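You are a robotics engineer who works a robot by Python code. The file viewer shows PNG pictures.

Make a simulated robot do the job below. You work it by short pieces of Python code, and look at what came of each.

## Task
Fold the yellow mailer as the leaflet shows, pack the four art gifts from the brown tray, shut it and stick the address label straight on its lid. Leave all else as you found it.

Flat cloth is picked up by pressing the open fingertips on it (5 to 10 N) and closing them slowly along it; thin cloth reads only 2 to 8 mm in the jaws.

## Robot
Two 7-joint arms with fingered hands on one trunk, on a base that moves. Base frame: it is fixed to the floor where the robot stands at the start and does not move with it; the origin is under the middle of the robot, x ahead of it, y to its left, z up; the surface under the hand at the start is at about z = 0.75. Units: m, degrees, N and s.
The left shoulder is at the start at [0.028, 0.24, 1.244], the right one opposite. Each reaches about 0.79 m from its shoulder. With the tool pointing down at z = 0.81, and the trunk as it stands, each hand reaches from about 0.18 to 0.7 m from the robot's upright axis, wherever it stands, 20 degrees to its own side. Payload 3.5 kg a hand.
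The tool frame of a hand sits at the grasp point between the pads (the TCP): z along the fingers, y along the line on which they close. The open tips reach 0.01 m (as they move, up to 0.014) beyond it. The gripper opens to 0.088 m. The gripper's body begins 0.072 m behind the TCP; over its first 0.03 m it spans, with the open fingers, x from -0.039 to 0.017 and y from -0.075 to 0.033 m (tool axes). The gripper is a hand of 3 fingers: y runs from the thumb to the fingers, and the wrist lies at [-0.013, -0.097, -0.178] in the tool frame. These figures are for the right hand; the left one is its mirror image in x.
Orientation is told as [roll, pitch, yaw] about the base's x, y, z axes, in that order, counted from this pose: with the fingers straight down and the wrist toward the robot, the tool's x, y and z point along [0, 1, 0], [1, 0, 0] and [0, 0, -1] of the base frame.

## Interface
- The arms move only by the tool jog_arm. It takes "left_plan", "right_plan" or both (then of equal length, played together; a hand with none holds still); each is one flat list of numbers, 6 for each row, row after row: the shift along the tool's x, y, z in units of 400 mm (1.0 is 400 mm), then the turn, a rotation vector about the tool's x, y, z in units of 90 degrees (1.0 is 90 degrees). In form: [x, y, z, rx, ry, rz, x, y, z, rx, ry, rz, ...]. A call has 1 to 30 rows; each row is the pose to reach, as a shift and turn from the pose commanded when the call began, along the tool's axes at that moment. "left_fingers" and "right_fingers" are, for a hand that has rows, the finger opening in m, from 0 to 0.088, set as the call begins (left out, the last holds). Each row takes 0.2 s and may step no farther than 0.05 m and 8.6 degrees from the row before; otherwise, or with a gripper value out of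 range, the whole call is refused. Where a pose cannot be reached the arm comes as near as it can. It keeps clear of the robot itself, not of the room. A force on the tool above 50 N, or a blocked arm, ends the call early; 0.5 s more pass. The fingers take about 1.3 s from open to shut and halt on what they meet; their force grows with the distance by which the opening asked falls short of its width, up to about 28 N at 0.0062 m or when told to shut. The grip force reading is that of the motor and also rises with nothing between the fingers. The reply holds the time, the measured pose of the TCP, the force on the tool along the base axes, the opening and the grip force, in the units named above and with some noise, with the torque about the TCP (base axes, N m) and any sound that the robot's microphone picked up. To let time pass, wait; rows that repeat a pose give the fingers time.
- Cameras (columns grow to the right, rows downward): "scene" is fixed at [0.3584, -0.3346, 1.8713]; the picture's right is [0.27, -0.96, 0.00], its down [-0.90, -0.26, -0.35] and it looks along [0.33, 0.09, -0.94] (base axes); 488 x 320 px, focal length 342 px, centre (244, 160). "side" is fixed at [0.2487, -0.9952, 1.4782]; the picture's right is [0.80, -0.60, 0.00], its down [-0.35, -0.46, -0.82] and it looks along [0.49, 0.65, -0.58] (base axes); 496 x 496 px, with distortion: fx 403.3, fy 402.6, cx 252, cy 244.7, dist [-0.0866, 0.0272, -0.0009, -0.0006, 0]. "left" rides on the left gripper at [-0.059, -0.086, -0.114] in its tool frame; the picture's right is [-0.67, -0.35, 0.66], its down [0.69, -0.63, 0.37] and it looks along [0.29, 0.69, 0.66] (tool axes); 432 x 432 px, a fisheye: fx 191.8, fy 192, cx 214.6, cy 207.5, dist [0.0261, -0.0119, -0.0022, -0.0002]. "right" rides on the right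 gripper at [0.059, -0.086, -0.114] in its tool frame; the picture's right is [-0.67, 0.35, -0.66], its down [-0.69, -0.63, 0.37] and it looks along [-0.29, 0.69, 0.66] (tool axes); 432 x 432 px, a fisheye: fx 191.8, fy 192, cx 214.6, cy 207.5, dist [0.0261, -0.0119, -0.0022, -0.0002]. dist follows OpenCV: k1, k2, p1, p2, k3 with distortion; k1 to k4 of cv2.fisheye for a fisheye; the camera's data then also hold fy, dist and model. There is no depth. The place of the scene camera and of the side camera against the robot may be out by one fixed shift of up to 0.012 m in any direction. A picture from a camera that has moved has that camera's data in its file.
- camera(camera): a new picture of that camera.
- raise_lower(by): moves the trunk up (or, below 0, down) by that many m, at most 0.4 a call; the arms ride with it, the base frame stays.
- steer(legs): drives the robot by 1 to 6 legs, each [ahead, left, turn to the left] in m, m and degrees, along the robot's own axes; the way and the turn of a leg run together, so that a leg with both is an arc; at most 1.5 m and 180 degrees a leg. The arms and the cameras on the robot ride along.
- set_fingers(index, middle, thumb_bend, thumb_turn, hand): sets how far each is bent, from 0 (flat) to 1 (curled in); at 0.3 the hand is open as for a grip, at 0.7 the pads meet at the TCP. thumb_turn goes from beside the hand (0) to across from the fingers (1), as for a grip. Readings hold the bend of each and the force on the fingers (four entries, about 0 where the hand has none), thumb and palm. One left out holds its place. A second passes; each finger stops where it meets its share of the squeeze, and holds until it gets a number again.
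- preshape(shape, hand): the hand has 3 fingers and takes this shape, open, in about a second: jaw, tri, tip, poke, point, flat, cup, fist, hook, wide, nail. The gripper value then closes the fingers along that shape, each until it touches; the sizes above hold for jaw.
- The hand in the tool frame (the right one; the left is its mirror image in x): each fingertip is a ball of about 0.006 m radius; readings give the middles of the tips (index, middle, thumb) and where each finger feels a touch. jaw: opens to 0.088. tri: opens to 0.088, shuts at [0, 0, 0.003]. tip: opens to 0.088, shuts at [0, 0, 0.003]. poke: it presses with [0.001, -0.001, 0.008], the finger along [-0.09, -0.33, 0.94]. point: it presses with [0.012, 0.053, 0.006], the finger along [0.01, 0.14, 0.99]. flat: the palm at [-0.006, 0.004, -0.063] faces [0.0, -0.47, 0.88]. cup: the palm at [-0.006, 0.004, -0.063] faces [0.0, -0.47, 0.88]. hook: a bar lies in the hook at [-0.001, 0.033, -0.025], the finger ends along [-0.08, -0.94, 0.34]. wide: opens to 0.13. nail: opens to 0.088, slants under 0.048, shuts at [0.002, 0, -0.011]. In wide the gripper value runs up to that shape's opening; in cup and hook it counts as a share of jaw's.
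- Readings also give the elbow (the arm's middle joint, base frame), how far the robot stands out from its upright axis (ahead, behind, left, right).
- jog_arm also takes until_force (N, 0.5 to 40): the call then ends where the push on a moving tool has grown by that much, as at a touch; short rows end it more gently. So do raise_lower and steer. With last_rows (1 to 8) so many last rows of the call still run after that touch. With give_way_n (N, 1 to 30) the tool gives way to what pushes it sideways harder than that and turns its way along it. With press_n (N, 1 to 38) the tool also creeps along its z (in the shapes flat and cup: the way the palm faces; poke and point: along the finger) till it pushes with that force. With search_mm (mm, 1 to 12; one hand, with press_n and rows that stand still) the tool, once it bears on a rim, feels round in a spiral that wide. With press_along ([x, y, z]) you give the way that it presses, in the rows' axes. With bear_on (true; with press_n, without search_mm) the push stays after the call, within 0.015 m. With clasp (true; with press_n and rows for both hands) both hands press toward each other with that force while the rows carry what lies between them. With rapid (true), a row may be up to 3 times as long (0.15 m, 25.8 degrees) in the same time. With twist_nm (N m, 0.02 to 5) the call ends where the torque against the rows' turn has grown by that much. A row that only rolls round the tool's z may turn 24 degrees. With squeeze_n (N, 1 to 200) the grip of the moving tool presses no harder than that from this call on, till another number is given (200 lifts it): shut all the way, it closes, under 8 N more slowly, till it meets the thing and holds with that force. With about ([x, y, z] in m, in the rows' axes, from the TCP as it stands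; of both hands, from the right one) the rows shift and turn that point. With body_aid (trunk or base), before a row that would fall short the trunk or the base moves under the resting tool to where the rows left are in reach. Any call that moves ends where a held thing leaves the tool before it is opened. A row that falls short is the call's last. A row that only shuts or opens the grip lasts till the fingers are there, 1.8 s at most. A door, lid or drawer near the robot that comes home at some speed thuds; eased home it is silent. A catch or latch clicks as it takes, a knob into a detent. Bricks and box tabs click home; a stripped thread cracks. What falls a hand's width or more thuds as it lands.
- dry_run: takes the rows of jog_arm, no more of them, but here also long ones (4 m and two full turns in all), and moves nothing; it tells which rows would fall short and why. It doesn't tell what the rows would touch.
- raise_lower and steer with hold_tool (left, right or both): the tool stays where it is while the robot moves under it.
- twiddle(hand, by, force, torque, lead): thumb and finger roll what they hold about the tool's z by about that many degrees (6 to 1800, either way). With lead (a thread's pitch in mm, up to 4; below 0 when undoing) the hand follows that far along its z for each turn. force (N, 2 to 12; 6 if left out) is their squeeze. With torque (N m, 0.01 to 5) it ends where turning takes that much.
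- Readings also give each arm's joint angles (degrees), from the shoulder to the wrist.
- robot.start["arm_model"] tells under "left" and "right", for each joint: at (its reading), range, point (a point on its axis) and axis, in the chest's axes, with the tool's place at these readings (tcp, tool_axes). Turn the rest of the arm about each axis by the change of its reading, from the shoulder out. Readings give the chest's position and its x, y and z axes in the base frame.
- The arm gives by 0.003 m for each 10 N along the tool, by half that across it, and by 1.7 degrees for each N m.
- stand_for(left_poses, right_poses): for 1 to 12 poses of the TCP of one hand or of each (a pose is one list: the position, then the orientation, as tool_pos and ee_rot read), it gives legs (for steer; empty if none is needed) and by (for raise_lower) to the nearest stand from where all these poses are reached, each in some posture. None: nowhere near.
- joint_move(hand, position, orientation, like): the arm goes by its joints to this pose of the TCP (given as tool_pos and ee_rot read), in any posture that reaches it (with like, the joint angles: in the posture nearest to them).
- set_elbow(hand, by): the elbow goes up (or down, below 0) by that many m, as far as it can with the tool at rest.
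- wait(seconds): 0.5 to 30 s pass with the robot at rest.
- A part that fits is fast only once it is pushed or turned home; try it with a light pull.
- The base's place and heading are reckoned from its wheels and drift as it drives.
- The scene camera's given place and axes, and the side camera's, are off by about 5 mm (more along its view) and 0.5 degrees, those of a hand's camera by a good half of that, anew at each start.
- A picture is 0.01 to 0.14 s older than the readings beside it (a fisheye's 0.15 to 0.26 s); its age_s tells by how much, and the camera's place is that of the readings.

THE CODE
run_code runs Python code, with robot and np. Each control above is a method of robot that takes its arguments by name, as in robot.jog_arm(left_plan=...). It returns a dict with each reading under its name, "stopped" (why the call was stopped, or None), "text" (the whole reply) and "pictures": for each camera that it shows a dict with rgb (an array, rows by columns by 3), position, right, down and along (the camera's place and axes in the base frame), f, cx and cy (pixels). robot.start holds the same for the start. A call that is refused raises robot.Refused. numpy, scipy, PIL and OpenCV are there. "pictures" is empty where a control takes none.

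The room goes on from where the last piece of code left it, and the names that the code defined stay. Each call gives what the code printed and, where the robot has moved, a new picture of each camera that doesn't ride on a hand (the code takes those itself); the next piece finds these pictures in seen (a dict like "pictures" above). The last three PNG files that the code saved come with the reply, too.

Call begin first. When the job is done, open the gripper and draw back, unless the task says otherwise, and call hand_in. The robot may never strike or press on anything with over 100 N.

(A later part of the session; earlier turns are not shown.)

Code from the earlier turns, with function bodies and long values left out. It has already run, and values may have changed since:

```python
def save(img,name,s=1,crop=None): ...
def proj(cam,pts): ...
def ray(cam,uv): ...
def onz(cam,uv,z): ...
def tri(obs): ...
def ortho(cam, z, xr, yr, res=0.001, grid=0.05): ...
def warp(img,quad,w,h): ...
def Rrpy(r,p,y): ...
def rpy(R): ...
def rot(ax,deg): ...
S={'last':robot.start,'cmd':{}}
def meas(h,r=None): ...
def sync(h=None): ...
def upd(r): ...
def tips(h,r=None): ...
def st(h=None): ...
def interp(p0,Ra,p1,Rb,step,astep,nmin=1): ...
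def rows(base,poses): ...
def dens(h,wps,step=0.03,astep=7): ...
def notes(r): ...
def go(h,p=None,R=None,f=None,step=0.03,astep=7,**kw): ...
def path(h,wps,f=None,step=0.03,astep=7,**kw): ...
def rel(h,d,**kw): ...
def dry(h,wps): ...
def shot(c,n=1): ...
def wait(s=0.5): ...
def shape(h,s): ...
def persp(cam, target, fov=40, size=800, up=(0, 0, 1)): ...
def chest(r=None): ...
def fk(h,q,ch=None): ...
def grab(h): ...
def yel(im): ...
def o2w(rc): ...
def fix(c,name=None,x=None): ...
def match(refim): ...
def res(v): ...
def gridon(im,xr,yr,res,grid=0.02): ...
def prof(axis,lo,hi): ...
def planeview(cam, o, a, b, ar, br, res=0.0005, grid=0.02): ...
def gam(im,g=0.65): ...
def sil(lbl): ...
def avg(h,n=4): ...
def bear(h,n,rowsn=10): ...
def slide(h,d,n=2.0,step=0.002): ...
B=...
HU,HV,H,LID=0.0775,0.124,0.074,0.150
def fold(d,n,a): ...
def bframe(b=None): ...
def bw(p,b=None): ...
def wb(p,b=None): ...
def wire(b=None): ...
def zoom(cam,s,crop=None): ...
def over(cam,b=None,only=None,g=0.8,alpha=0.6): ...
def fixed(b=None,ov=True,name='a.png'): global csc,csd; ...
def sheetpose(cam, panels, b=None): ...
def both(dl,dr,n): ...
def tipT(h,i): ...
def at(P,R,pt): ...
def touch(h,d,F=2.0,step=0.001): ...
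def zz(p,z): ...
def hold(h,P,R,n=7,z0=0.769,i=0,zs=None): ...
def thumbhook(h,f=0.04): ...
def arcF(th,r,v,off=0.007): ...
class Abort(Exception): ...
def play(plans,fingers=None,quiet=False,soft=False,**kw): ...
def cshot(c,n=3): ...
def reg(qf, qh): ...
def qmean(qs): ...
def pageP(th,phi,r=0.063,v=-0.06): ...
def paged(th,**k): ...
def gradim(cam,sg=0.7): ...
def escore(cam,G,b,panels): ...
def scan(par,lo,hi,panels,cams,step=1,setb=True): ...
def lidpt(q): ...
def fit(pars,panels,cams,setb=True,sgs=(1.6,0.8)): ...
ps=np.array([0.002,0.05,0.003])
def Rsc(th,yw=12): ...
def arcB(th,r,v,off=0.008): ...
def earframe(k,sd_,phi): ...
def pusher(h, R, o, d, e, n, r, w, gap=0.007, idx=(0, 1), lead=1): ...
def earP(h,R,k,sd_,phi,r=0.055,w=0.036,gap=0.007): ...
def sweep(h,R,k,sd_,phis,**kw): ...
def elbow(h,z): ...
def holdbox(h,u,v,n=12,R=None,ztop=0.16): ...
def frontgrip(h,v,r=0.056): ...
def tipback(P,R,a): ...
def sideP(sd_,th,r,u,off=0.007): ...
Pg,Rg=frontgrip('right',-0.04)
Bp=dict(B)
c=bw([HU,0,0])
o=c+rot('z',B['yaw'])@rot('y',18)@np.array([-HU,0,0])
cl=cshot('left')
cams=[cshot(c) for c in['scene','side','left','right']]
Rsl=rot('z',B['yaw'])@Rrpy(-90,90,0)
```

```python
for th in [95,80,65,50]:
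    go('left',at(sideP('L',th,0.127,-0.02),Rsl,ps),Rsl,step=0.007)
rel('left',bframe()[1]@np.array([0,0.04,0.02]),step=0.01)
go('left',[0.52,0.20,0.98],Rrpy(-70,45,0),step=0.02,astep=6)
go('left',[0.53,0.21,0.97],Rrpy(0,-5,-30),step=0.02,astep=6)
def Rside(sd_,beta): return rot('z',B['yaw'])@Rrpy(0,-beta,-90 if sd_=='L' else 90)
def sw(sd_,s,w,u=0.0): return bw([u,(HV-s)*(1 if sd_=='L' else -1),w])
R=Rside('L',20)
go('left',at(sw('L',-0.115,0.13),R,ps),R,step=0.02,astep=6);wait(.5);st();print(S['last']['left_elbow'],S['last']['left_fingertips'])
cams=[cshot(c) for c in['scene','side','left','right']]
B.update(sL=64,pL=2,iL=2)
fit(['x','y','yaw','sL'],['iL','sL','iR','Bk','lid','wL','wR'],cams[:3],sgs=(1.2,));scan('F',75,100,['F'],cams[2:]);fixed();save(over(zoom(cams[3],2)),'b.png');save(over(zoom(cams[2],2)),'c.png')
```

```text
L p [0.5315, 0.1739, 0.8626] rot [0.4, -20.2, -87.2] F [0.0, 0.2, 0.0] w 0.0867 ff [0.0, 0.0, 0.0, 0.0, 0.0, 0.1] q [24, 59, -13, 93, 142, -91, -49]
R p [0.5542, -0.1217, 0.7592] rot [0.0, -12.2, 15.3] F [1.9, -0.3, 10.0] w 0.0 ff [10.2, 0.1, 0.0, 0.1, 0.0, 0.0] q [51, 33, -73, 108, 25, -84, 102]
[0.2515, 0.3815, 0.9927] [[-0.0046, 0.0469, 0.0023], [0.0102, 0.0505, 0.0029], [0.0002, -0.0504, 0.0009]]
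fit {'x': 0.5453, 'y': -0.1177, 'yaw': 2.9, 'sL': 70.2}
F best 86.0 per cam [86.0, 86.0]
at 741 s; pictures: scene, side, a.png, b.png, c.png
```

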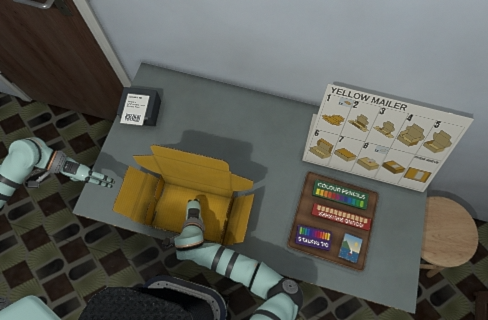

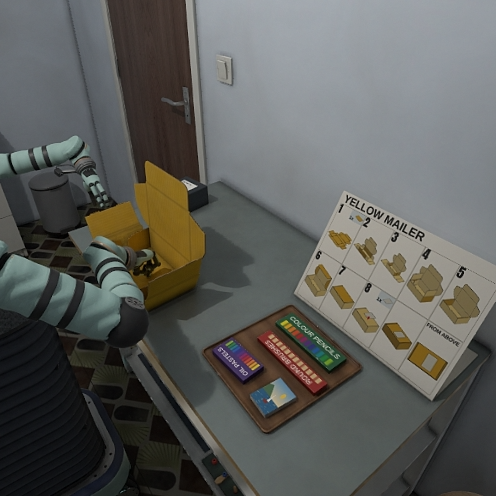

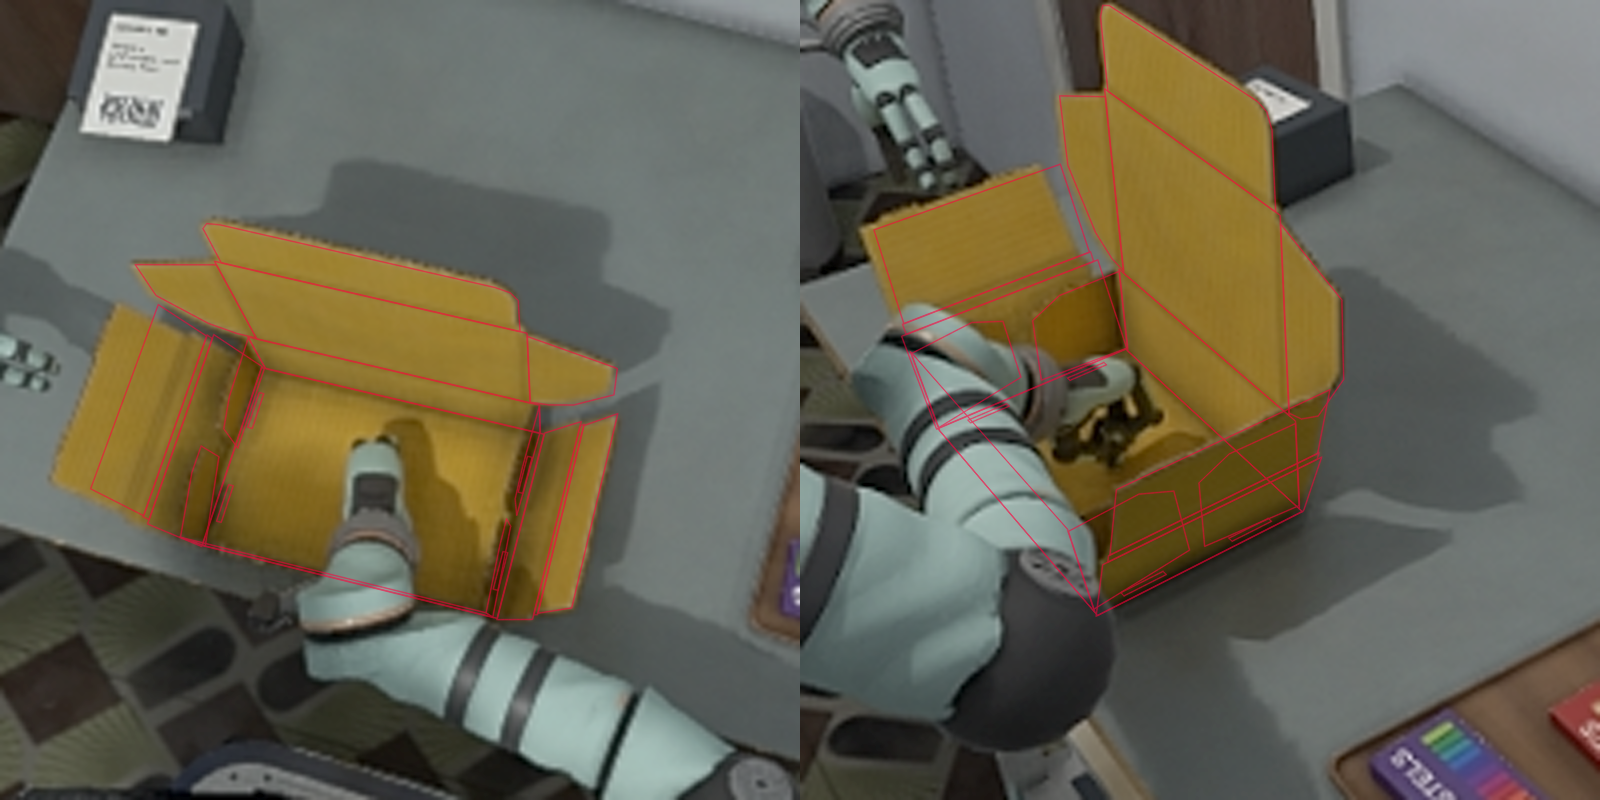

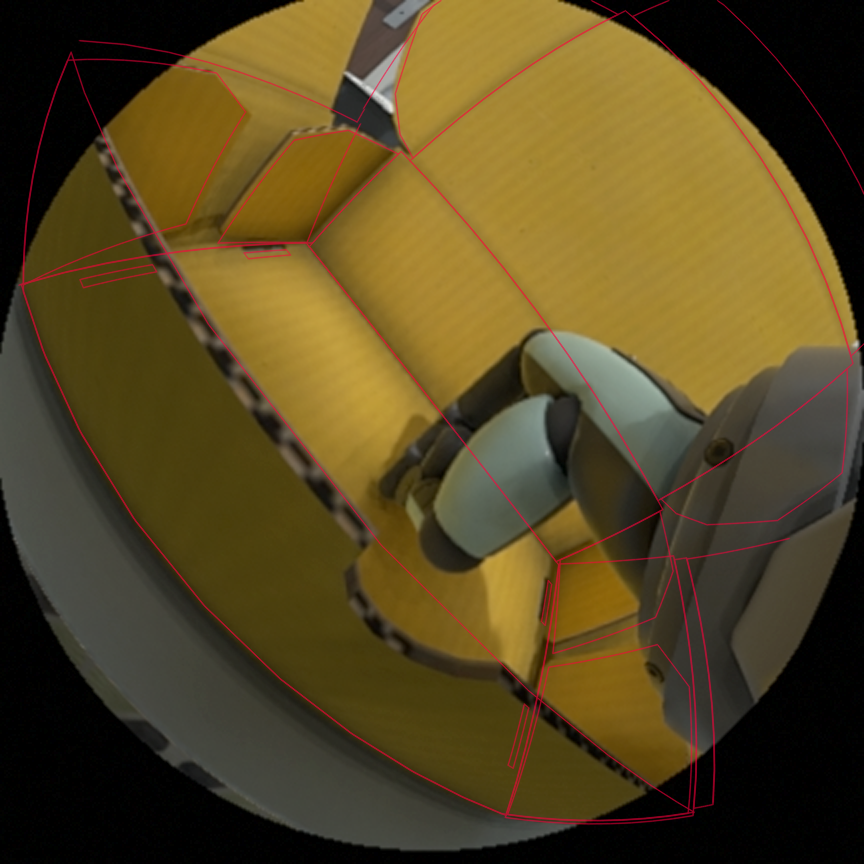

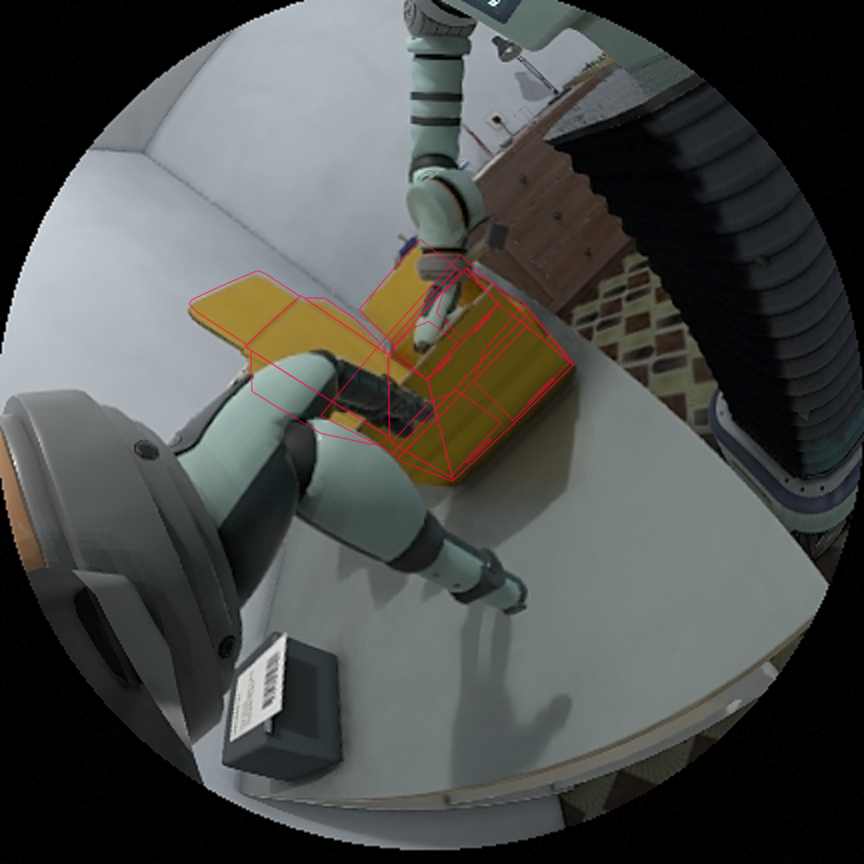

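```python
B.update(x=0.5465,y=-0.115)
scan('sL',45,75,['iL'],cams[:3]);scan('sR',50,80,['iR'],cams[:2]);scan('Bk',80,95,['lid','tuck','wR'],cams[1:3],step=.5)
for cs in ([cams[0]],[cams[1]],[cams[2]],[cams[3]]):
    fit(['x','y'],['iL','sL','iR','sR','Bk','lid','wL','wR','base','slotL0'],cs,setb=False,sgs=(0.9,))
fixed();save(over(zoom(cams[3],2)),'b.png');save(over(zoom(cams[2],2)),'c.png')
```

```text
sL best 55.0 per cam [55.0, 53.0, 73.0]
sR best 64.0 per cam [63.0, 64.0]
Bk best 86.0 per cam [86.0, 85.0]
fit {'x': 0.5471, 'y': -0.1157}
fit {'x': 0.5481, 'y': -0.1096}
fit {'x': 0.5422, 'y': -0.11}
fit {'x': 0.5443, 'y': -0.1148}
at 741 s; pictures: a.png, b.png, c.png
```

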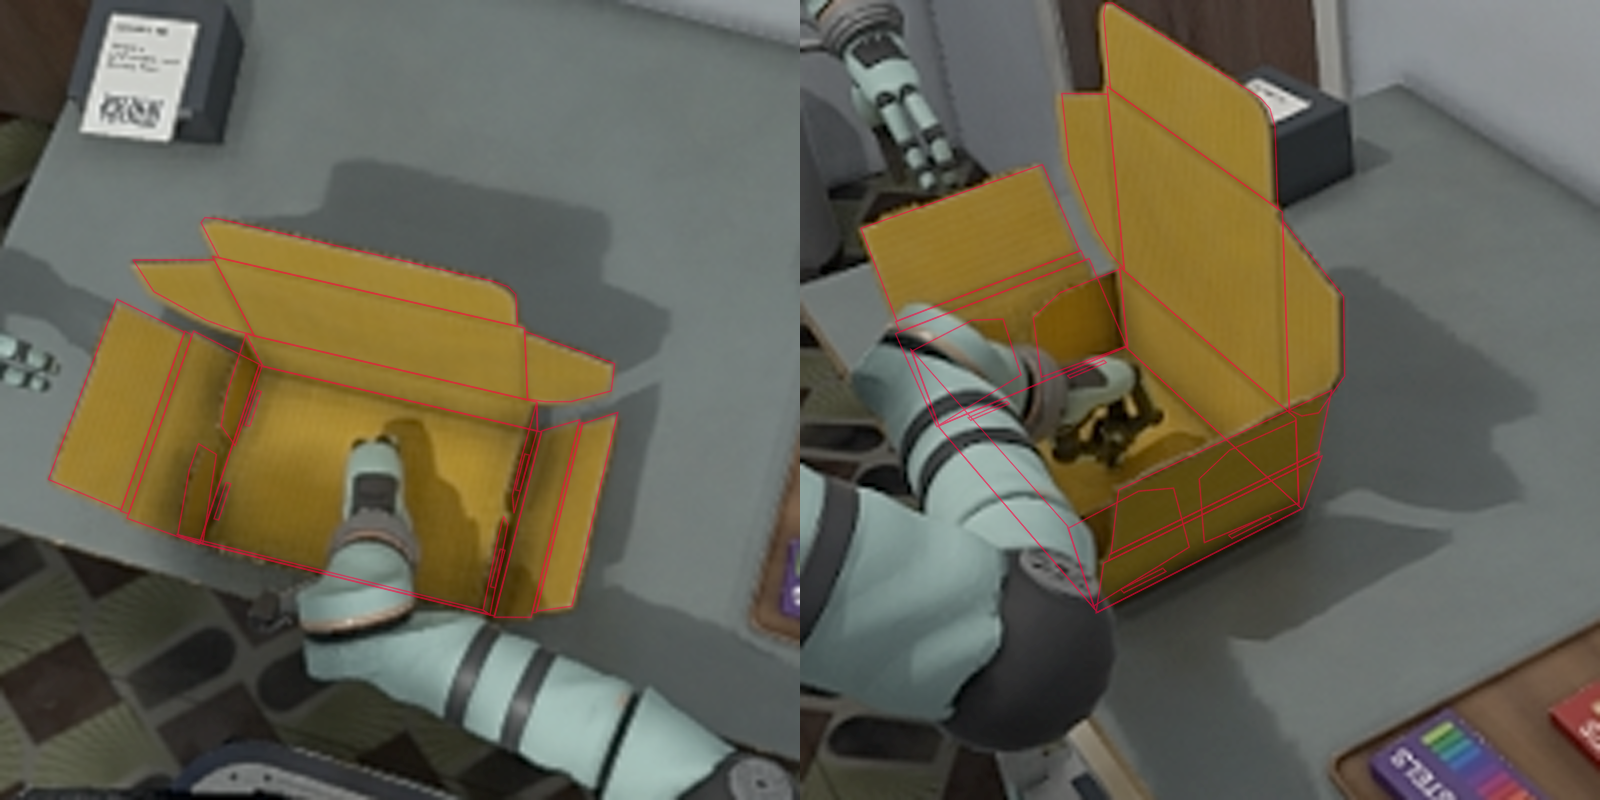

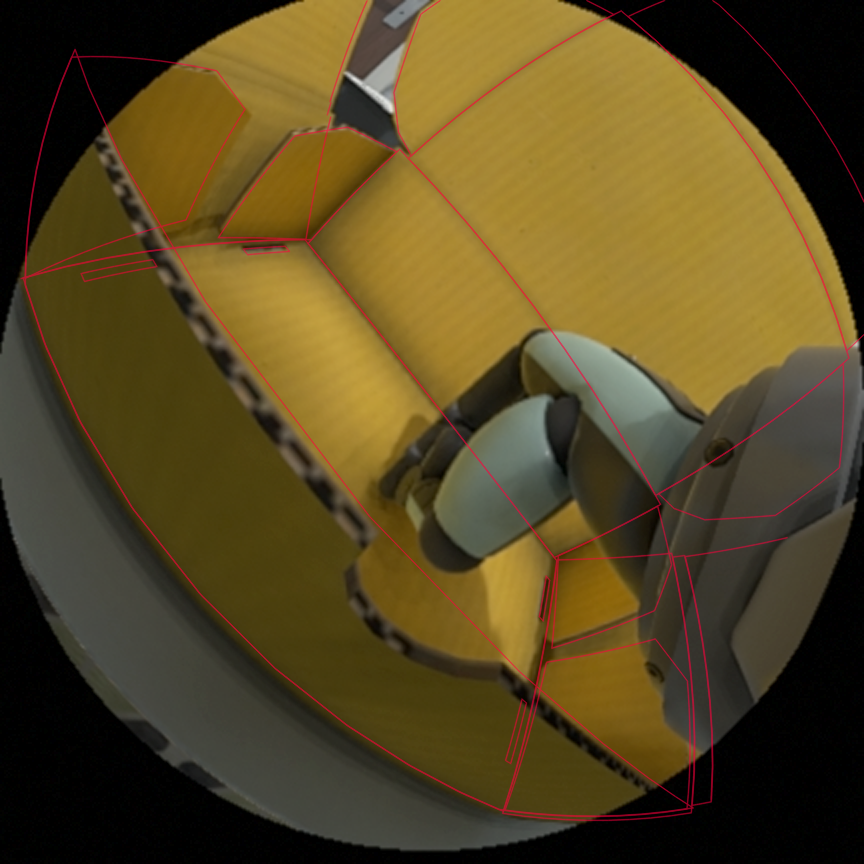

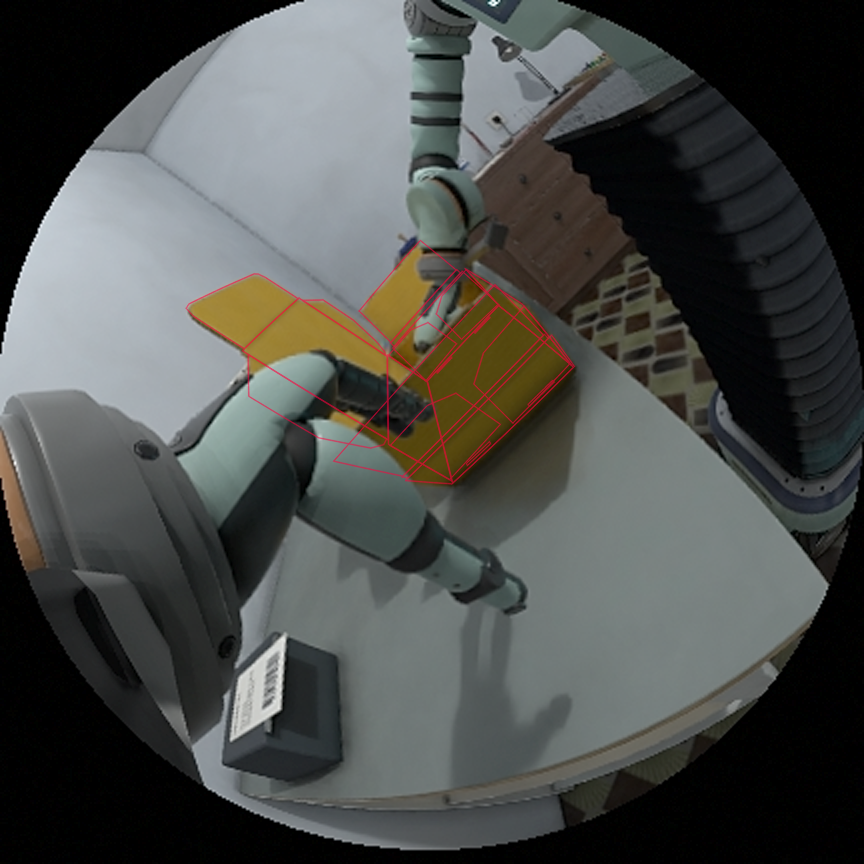

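```python
B.update(x=0.546,y=-0.114,F=84)
def Fwall(th,r): t=np.radians(th);return -r*np.cos(t)-.007*np.sin(t), r*np.sin(t)-.007*np.cos(t)
def Froll(tau,rho=0.053): t=np.radians(tau);return .003+rho*np.sin(t)-.007*np.cos(t), .075+rho*np.cos(t)+.007*np.sin(t)
def fgo(h,sd_,F,beta,step=0.006,u=0.0,**kw):
    R=Rside(sd_,beta);pt=(tipT(h,0)+tipT(h,1))/2
    return go(h,at(sw(sd_,F[0],F[1],u),R,pt),R,step=step,astep=3,**kw)
def rep(h,l,o=None):
    r=S['last'];o=o or ('right' if h=='left' else 'left');print(l,'ff',r[h+'_finger forces'],'F',np.round(bframe()[1].T@r[h+'_force'],1),'hold',np.round(bframe()[1].T@r[o+'_force'],1))
    if max(r[h+'_finger forces'])>9: raise Abort('force')
fgo('left','L',(-0.105,0.085),32,0.01)
for th,r_,be in [(55,.113,32),(70,.118,28),(82,.124,24),(92,.127,20)]:
    fgo('left','L',Fwall(th,r_),be);rep('left',th)
for tau in [20,40,60,75,90]:
    fgo('left','L',Froll(tau),20,0.005);rep('left',tau)
wait(.5);B.update(sL=90,pL=60,iL=30);fixed();save(over(zoom(cshot('right'),2)),'b.png');save(over(zoom(cshot('left'),2)),'c.png')
```

```text
55 ff [0.0, 0.1, 0.1, 0.1, 0.0, 0.0] F [-0.4  0.5  0.2] hold [ 2.   0.5 10.2]
70 ff [0.0, 0.3, 0.0, 0.0, 0.0, 0.0] F [0.1 0.5 0.1] hold [ 2.9 -0.   9.6]
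82 ff [0.1, 0.3, 0.0, 0.1, 0.0, 0.0] F [-1.3  0.4 -0.9] hold [ 2.3 -0.  10.1]
92 ff [0.1, 1.0, 0.1, 0.0, 0.0, 0.1] F [ 0.2  0.9 -0.3] hold [ 0.4 -1.3 11.1]
20 ff [0.0, 2.6, 0.0, 0.0, 0.0, 0.0] F [-1.1  2.6  0.3] hold [ 0.9 -0.7 11.4]
40 ff [0.0, 2.0, 0.0, 0.1, 0.1, 0.0] F [-0.4  2.4  1.2] hold [ 0.  -1.  10.9]
60 ff [0.0, 2.1, 0.1, 0.1, 0.1, 0.1] F [ 0.3 -0.5  2.1] hold [ 1.2  0.4 10.2]
75 ff [0.0, 1.5, 0.0, 0.0, 0.0, 0.0] F [-0.2  0.9  2.1] hold [ 1.3  1.1 10.4]
90 ff [0.2, 1.3, 0.0, 0.0, 0.1, 0.0] F [0.9 0.3 0.5] hold [0.6 0.6 9.2]
at 755 s; pictures: scene, side, a.png, b.png, c.png
```

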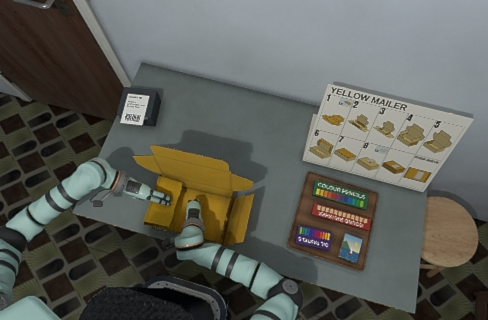

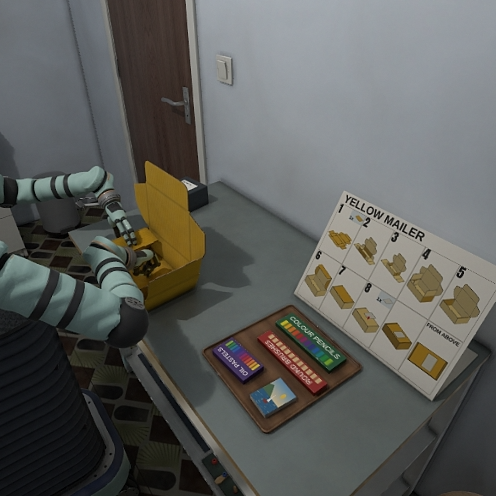

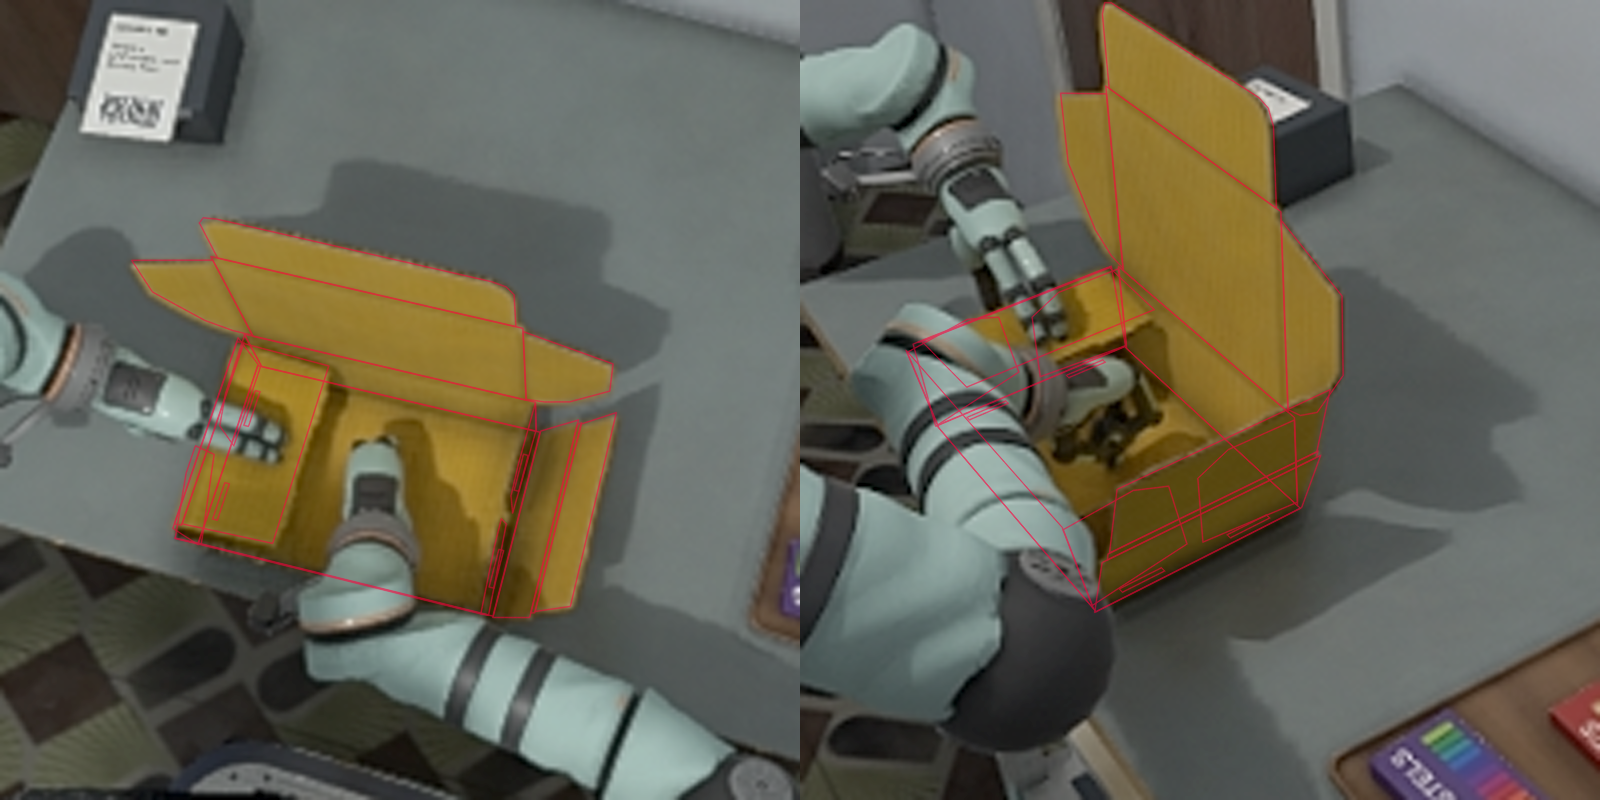

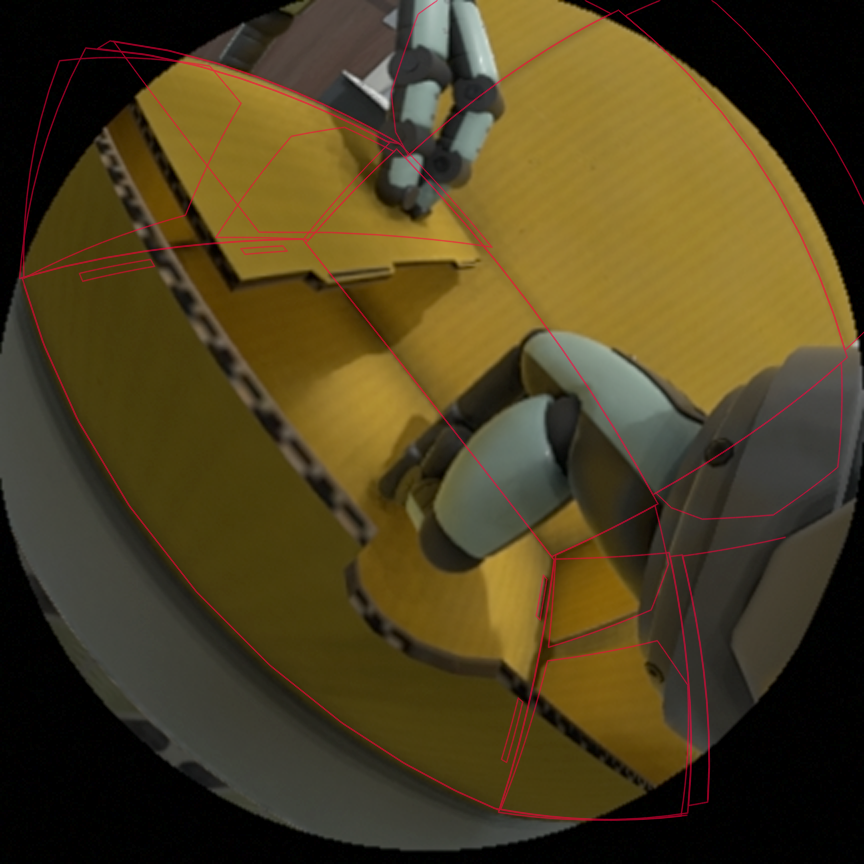

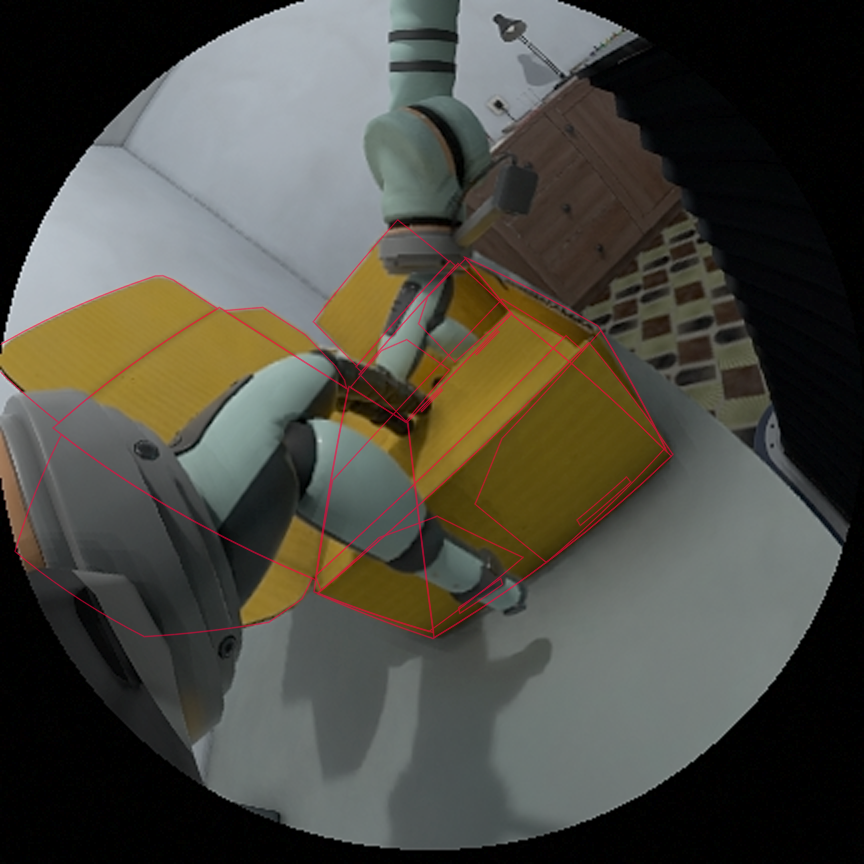

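```python
def Fdown(psi,rho): t=np.radians(psi);return .008+rho*np.cos(t)+.007*np.sin(t), .074-rho*np.sin(t)+.007*np.cos(t)
def pinch(h,sd_,F,T,n=2,u=0.0,**kw):
    F=np.array(F);T=np.array(T);d=F-T;beta=np.degrees(np.arctan2(d[1],d[0]));g=max(0,np.linalg.norm(d)-0.012)
    R=Rside(sd_,beta);m=(F+T)/2;p=at(sw(sd_,m[0],m[1],u),R,[0,0,0.003])
    p0,R0_=S['cmd'][h]
    r=play({h:interp(p0,R0_,p,R,0.006,4,n)},{h:float(g)},squeeze_n=15,**kw)
    t=wb(tips(h));s=HV-np.abs(t[:,1])
    print('g %.3f b %.0f'%(g,beta),'tips s',np.round(s,4),'w',np.round(t[:,2],4),end=' ');rep(h,'')
    return r
for F,T in [(Fdown(2,.048),(-0.028,0.048)),(Fdown(4,.048),(-0.02,0.049)),(Fdown(6,.048),(-0.013,0.05)),(Fdown(14,.048),(-0.008,0.049)),(Fdown(26,.048),(-0.008,0.045)),(Fdown(37,.048),(-0.008,0.041)),(Fdown(47,.048),(-0.008,0.038)),(Fdown(56,.047),(-0.008,0.036))]:
    pinch('left','L',F,T)
wait(.5);B.update(sL=90,pL=90,iL=56);fixed();save(over(zoom(cshot('right'),2)),'b.png');save(over(zoom(cshot('left'),2)),'c.png')
```

```text
g 0.078 b 20 tips s [ 0.0477  0.0529 -0.0117] w [0.0693 0.0725 0.0474]  ff [2.2, 0.1, 0.0, 0.0, 0.9, 0.0] F [-0.8 -1.3  1.9] hold [ 1.   0.7 10.4]
g 0.070 b 21 tips s [ 0.0551  0.0544 -0.016 ] w [0.0724 0.0726 0.0454]  ff [1.0, 0.5, 0.1, 0.0, 0.0, 0.0] F [-0.5 -0.6  1. ] hold [ 0.9  0.8 10. ]
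g 0.062 b 20 tips s [ 0.0557  0.0546 -0.0117] w [0.0703 0.0719 0.046 ]  ff [0.2, 1.1, 0.1, 0.1, 0.1, 0.0] F [ 0.5 -0.9  1.7] hold [ 0.3  0.8 10.3]
g 0.055 b 17 tips s [ 0.0576  0.0567 -0.0109] w [0.0624 0.064  0.0417]  ff [0.1, 1.1, 0.1, 0.0, 0.0, 0.1] F [0.3 1.  1.2] hold [ 0.7  0.3 12.2]
g 0.052 b 13 tips s [ 0.0556  0.0541 -0.0085] w [0.0525 0.0537 0.0388]  ff [0.7, 1.2, 0.0, 0.1, 0.8, 0.0] F [-0.4 -0.1  1.3] hold [ 0.3  1.4 10.7]
g 0.047 b 9 tips s [ 0.0468  0.0467 -0.0071] w [0.0451 0.0458 0.0378]  ff [0.6, 2.1, 0.0, 0.1, 4.0, 0.0] F [-1.5  0.6  2.4] hold [ 1.  -0.2 10.2]
g 0.042 b 6 tips s [ 0.0458  0.0458 -0.0085] w [0.0388 0.0397 0.0334]  ff [0.8, 1.7, 0.1, 0.0, 0.1, 0.1] F [ 0.5 -0.4  2.5] hold [ 1.5  0.1 10.5]
g 0.036 b 4 tips s [ 0.037   0.0372 -0.0078] w [0.0324 0.033  0.0312]  ff [1.6, 0.9, 0.0, 0.0, 4.4, 0.0] F [0.2 2.5 1.8] hold [ 0.8 -0.1 10.3]
at 764 s; pictures: scene, side, a.png, b.png, c.png
```

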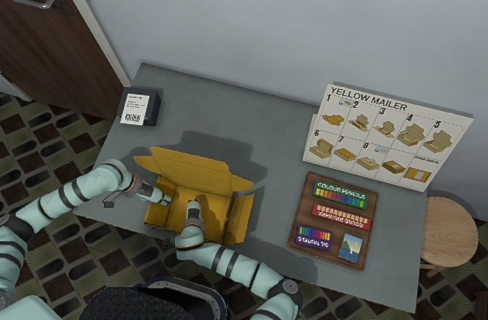

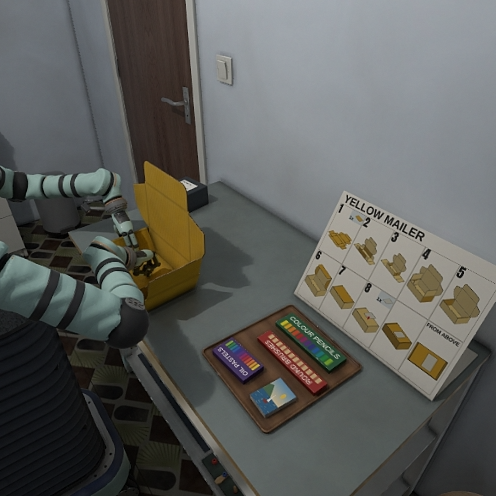

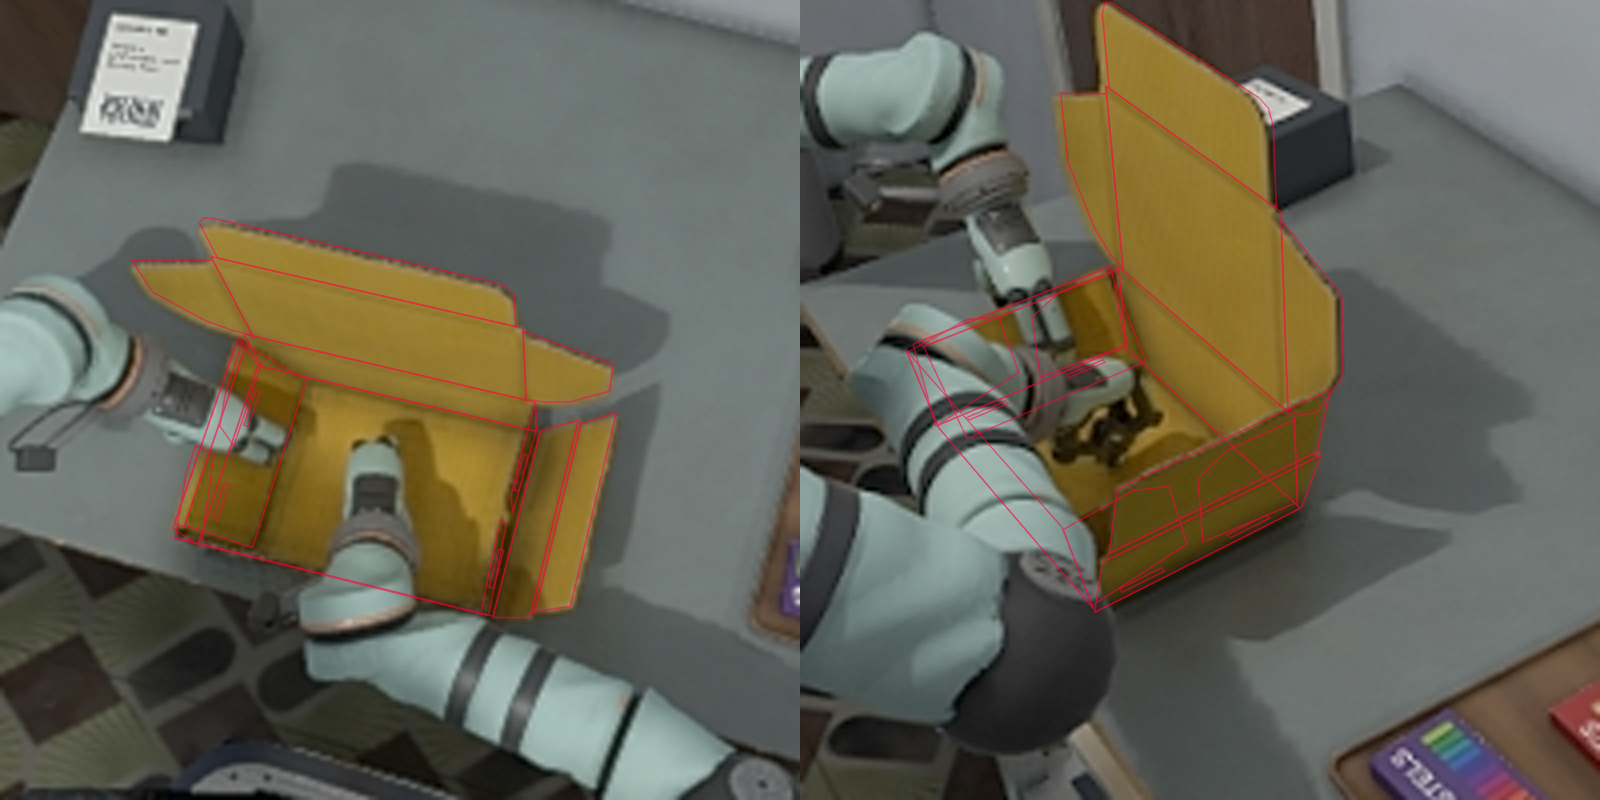

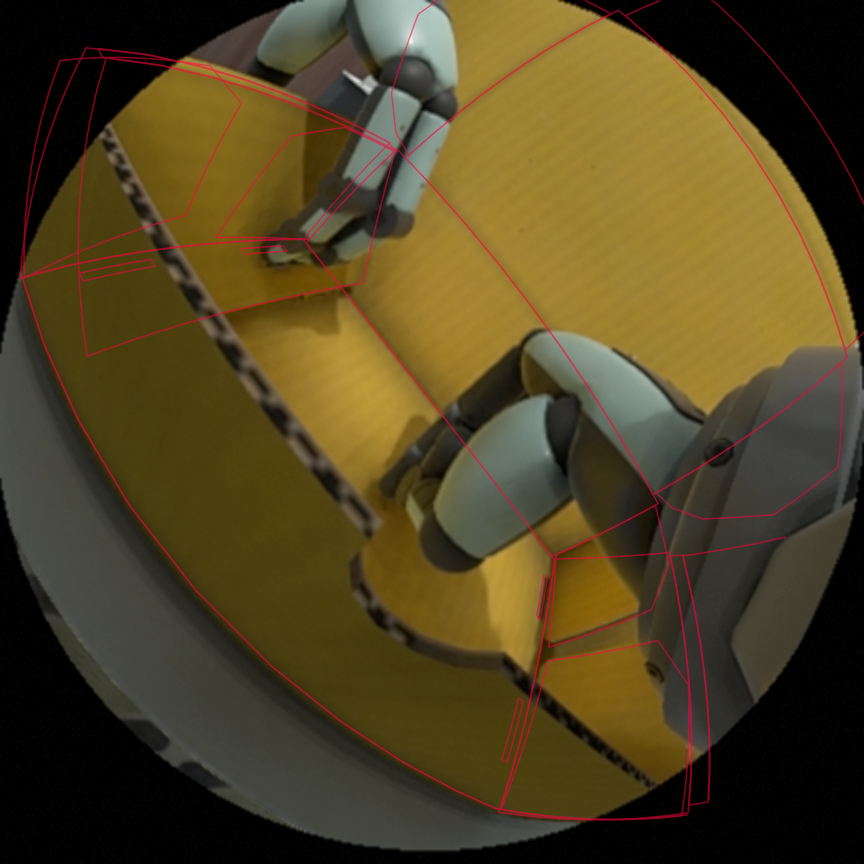

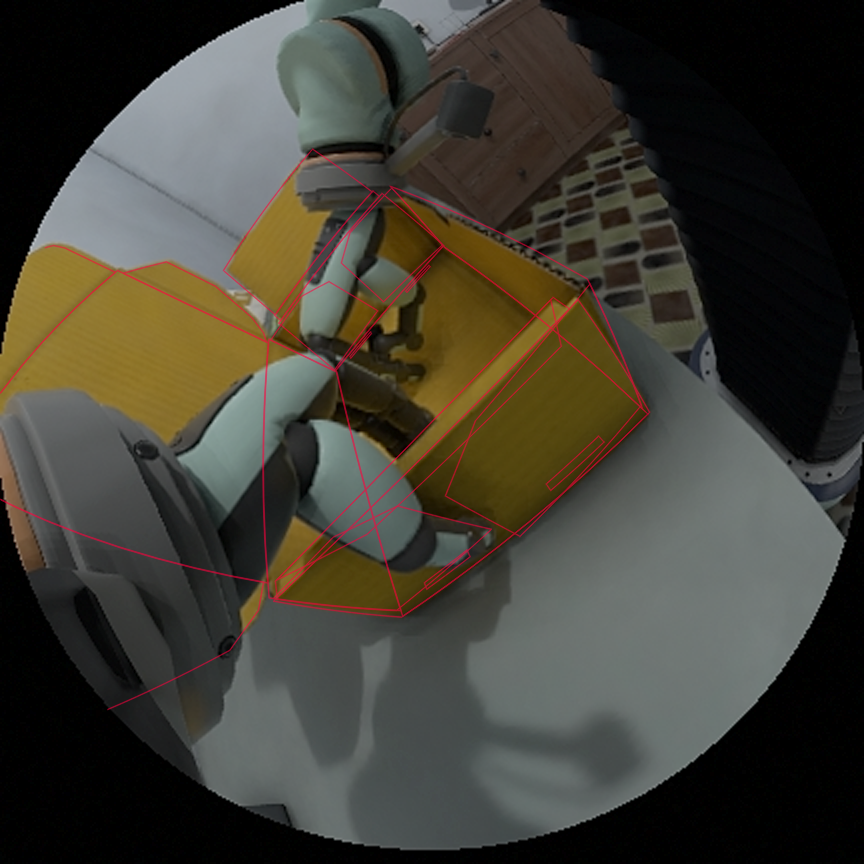

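```python
for F,T in [(Fdown(65,.044),(-0.008,0.037)),(Fdown(73,.043),(-0.008,0.036)),(Fdown(80,.042),(-0.008,0.035)),(Fdown(86,.042),(-0.008,0.034)),((0.0135,0.032),(-0.008,0.033))]:
    r=pinch('left','L',F,T)
r=wait(.5);print(r['text'][-900:]);B.update(sL=90,pL=90,iL=90);fixed();save(over(zoom(cshot('right'),2)),'b.png');save(over(zoom(cshot('left'),2)),'c.png')
```

```text
g 0.029 b 0 tips s [ 0.0275  0.0273 -0.0063] w [0.0306 0.0321 0.0313]  ff [3.3, 0.9, 0.0, 0.1, 8.4, 0.0] F [0.1 3.5 0.4] hold [-0.9 -0.9  9.6]
g 0.023 b -2 tips s [ 0.0248  0.0253 -0.0076] w [0.0303 0.031  0.0322]  ff [7.6, 3.6, 0.1, 0.1, 10.5, 0.0] F [ 0.6 -0.7  1.7] hold [ 0.6  1.7 10.3]
Traceback (most recent call last):
  File "code69", line 3, in <module>
    r=pinch('left','L',F,T)
  File "code68", line 9, in pinch
    print('g %.3f b %.0f'%(g,beta),'tips s',np.round(s,4),'w',np.round(t[:,2],4),end=' ');rep(h,'')
                                                                                          ~~~^^^^^^
  File "code67", line 10, in rep
    if max(r[h+'_finger forces'])>9: raise Abort('force')
                                     ^^^^^^^^^^^^^^^^^^^^
Abort: force
at 766 s; pictures: scene, side
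```

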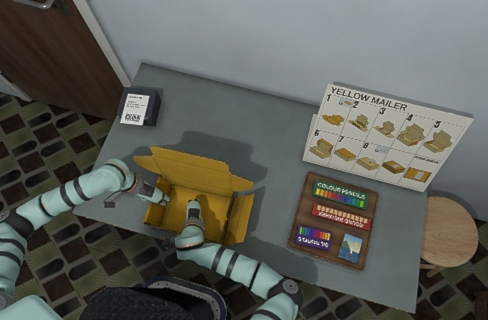

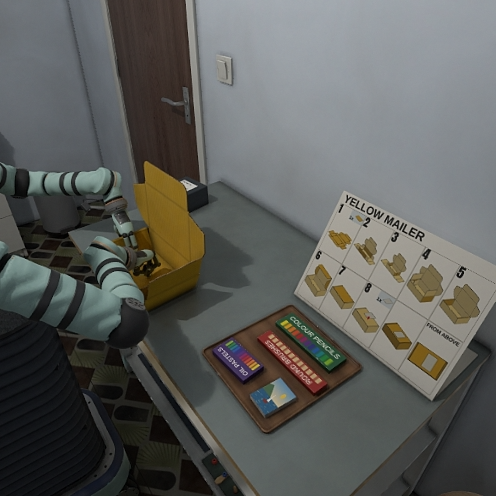

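```python
r=wait(.5);st();B.update(sL=90,pL=90,iL=74);cr=cshot('right',5);cl=cshot('left',5)
save(over(persp(cr,bw([0.03,0.10,0.03]),60,900),alpha=.35),'a.png');save(over(persp(cl,bw([-0.04,0.115,0.06]),70,900),alpha=.35),'b.png')
c1=zoom(cshot('scene',5),10,(135,165,185,235));save(np.hstack([gam(c1['rgb']),over(c1)]),'c.png')
```

```text
L p [0.5389, 0.0009, 0.7853] rot [0.3, 1.6, -87.0] F [0.7, -0.2, 3.2] w 0.0227 ff [3.6, 2.2, 0.0, 0.0, 4.4, 0.0] q [42, 41, -40, 99, 98, -82, -18]
R p [0.5525, -0.1216, 0.7588] rot [-0.1, -12.2, 15.1] F [2.1, -0.2, 10.4] w 0.0 ff [10.9, 0.0, 0.0, 0.0, 0.0, 0.0] q [51, 33, -73, 109, 26, -84, 102]
at 767 s; pictures: scene, side, a.png, b.png, c.png
```

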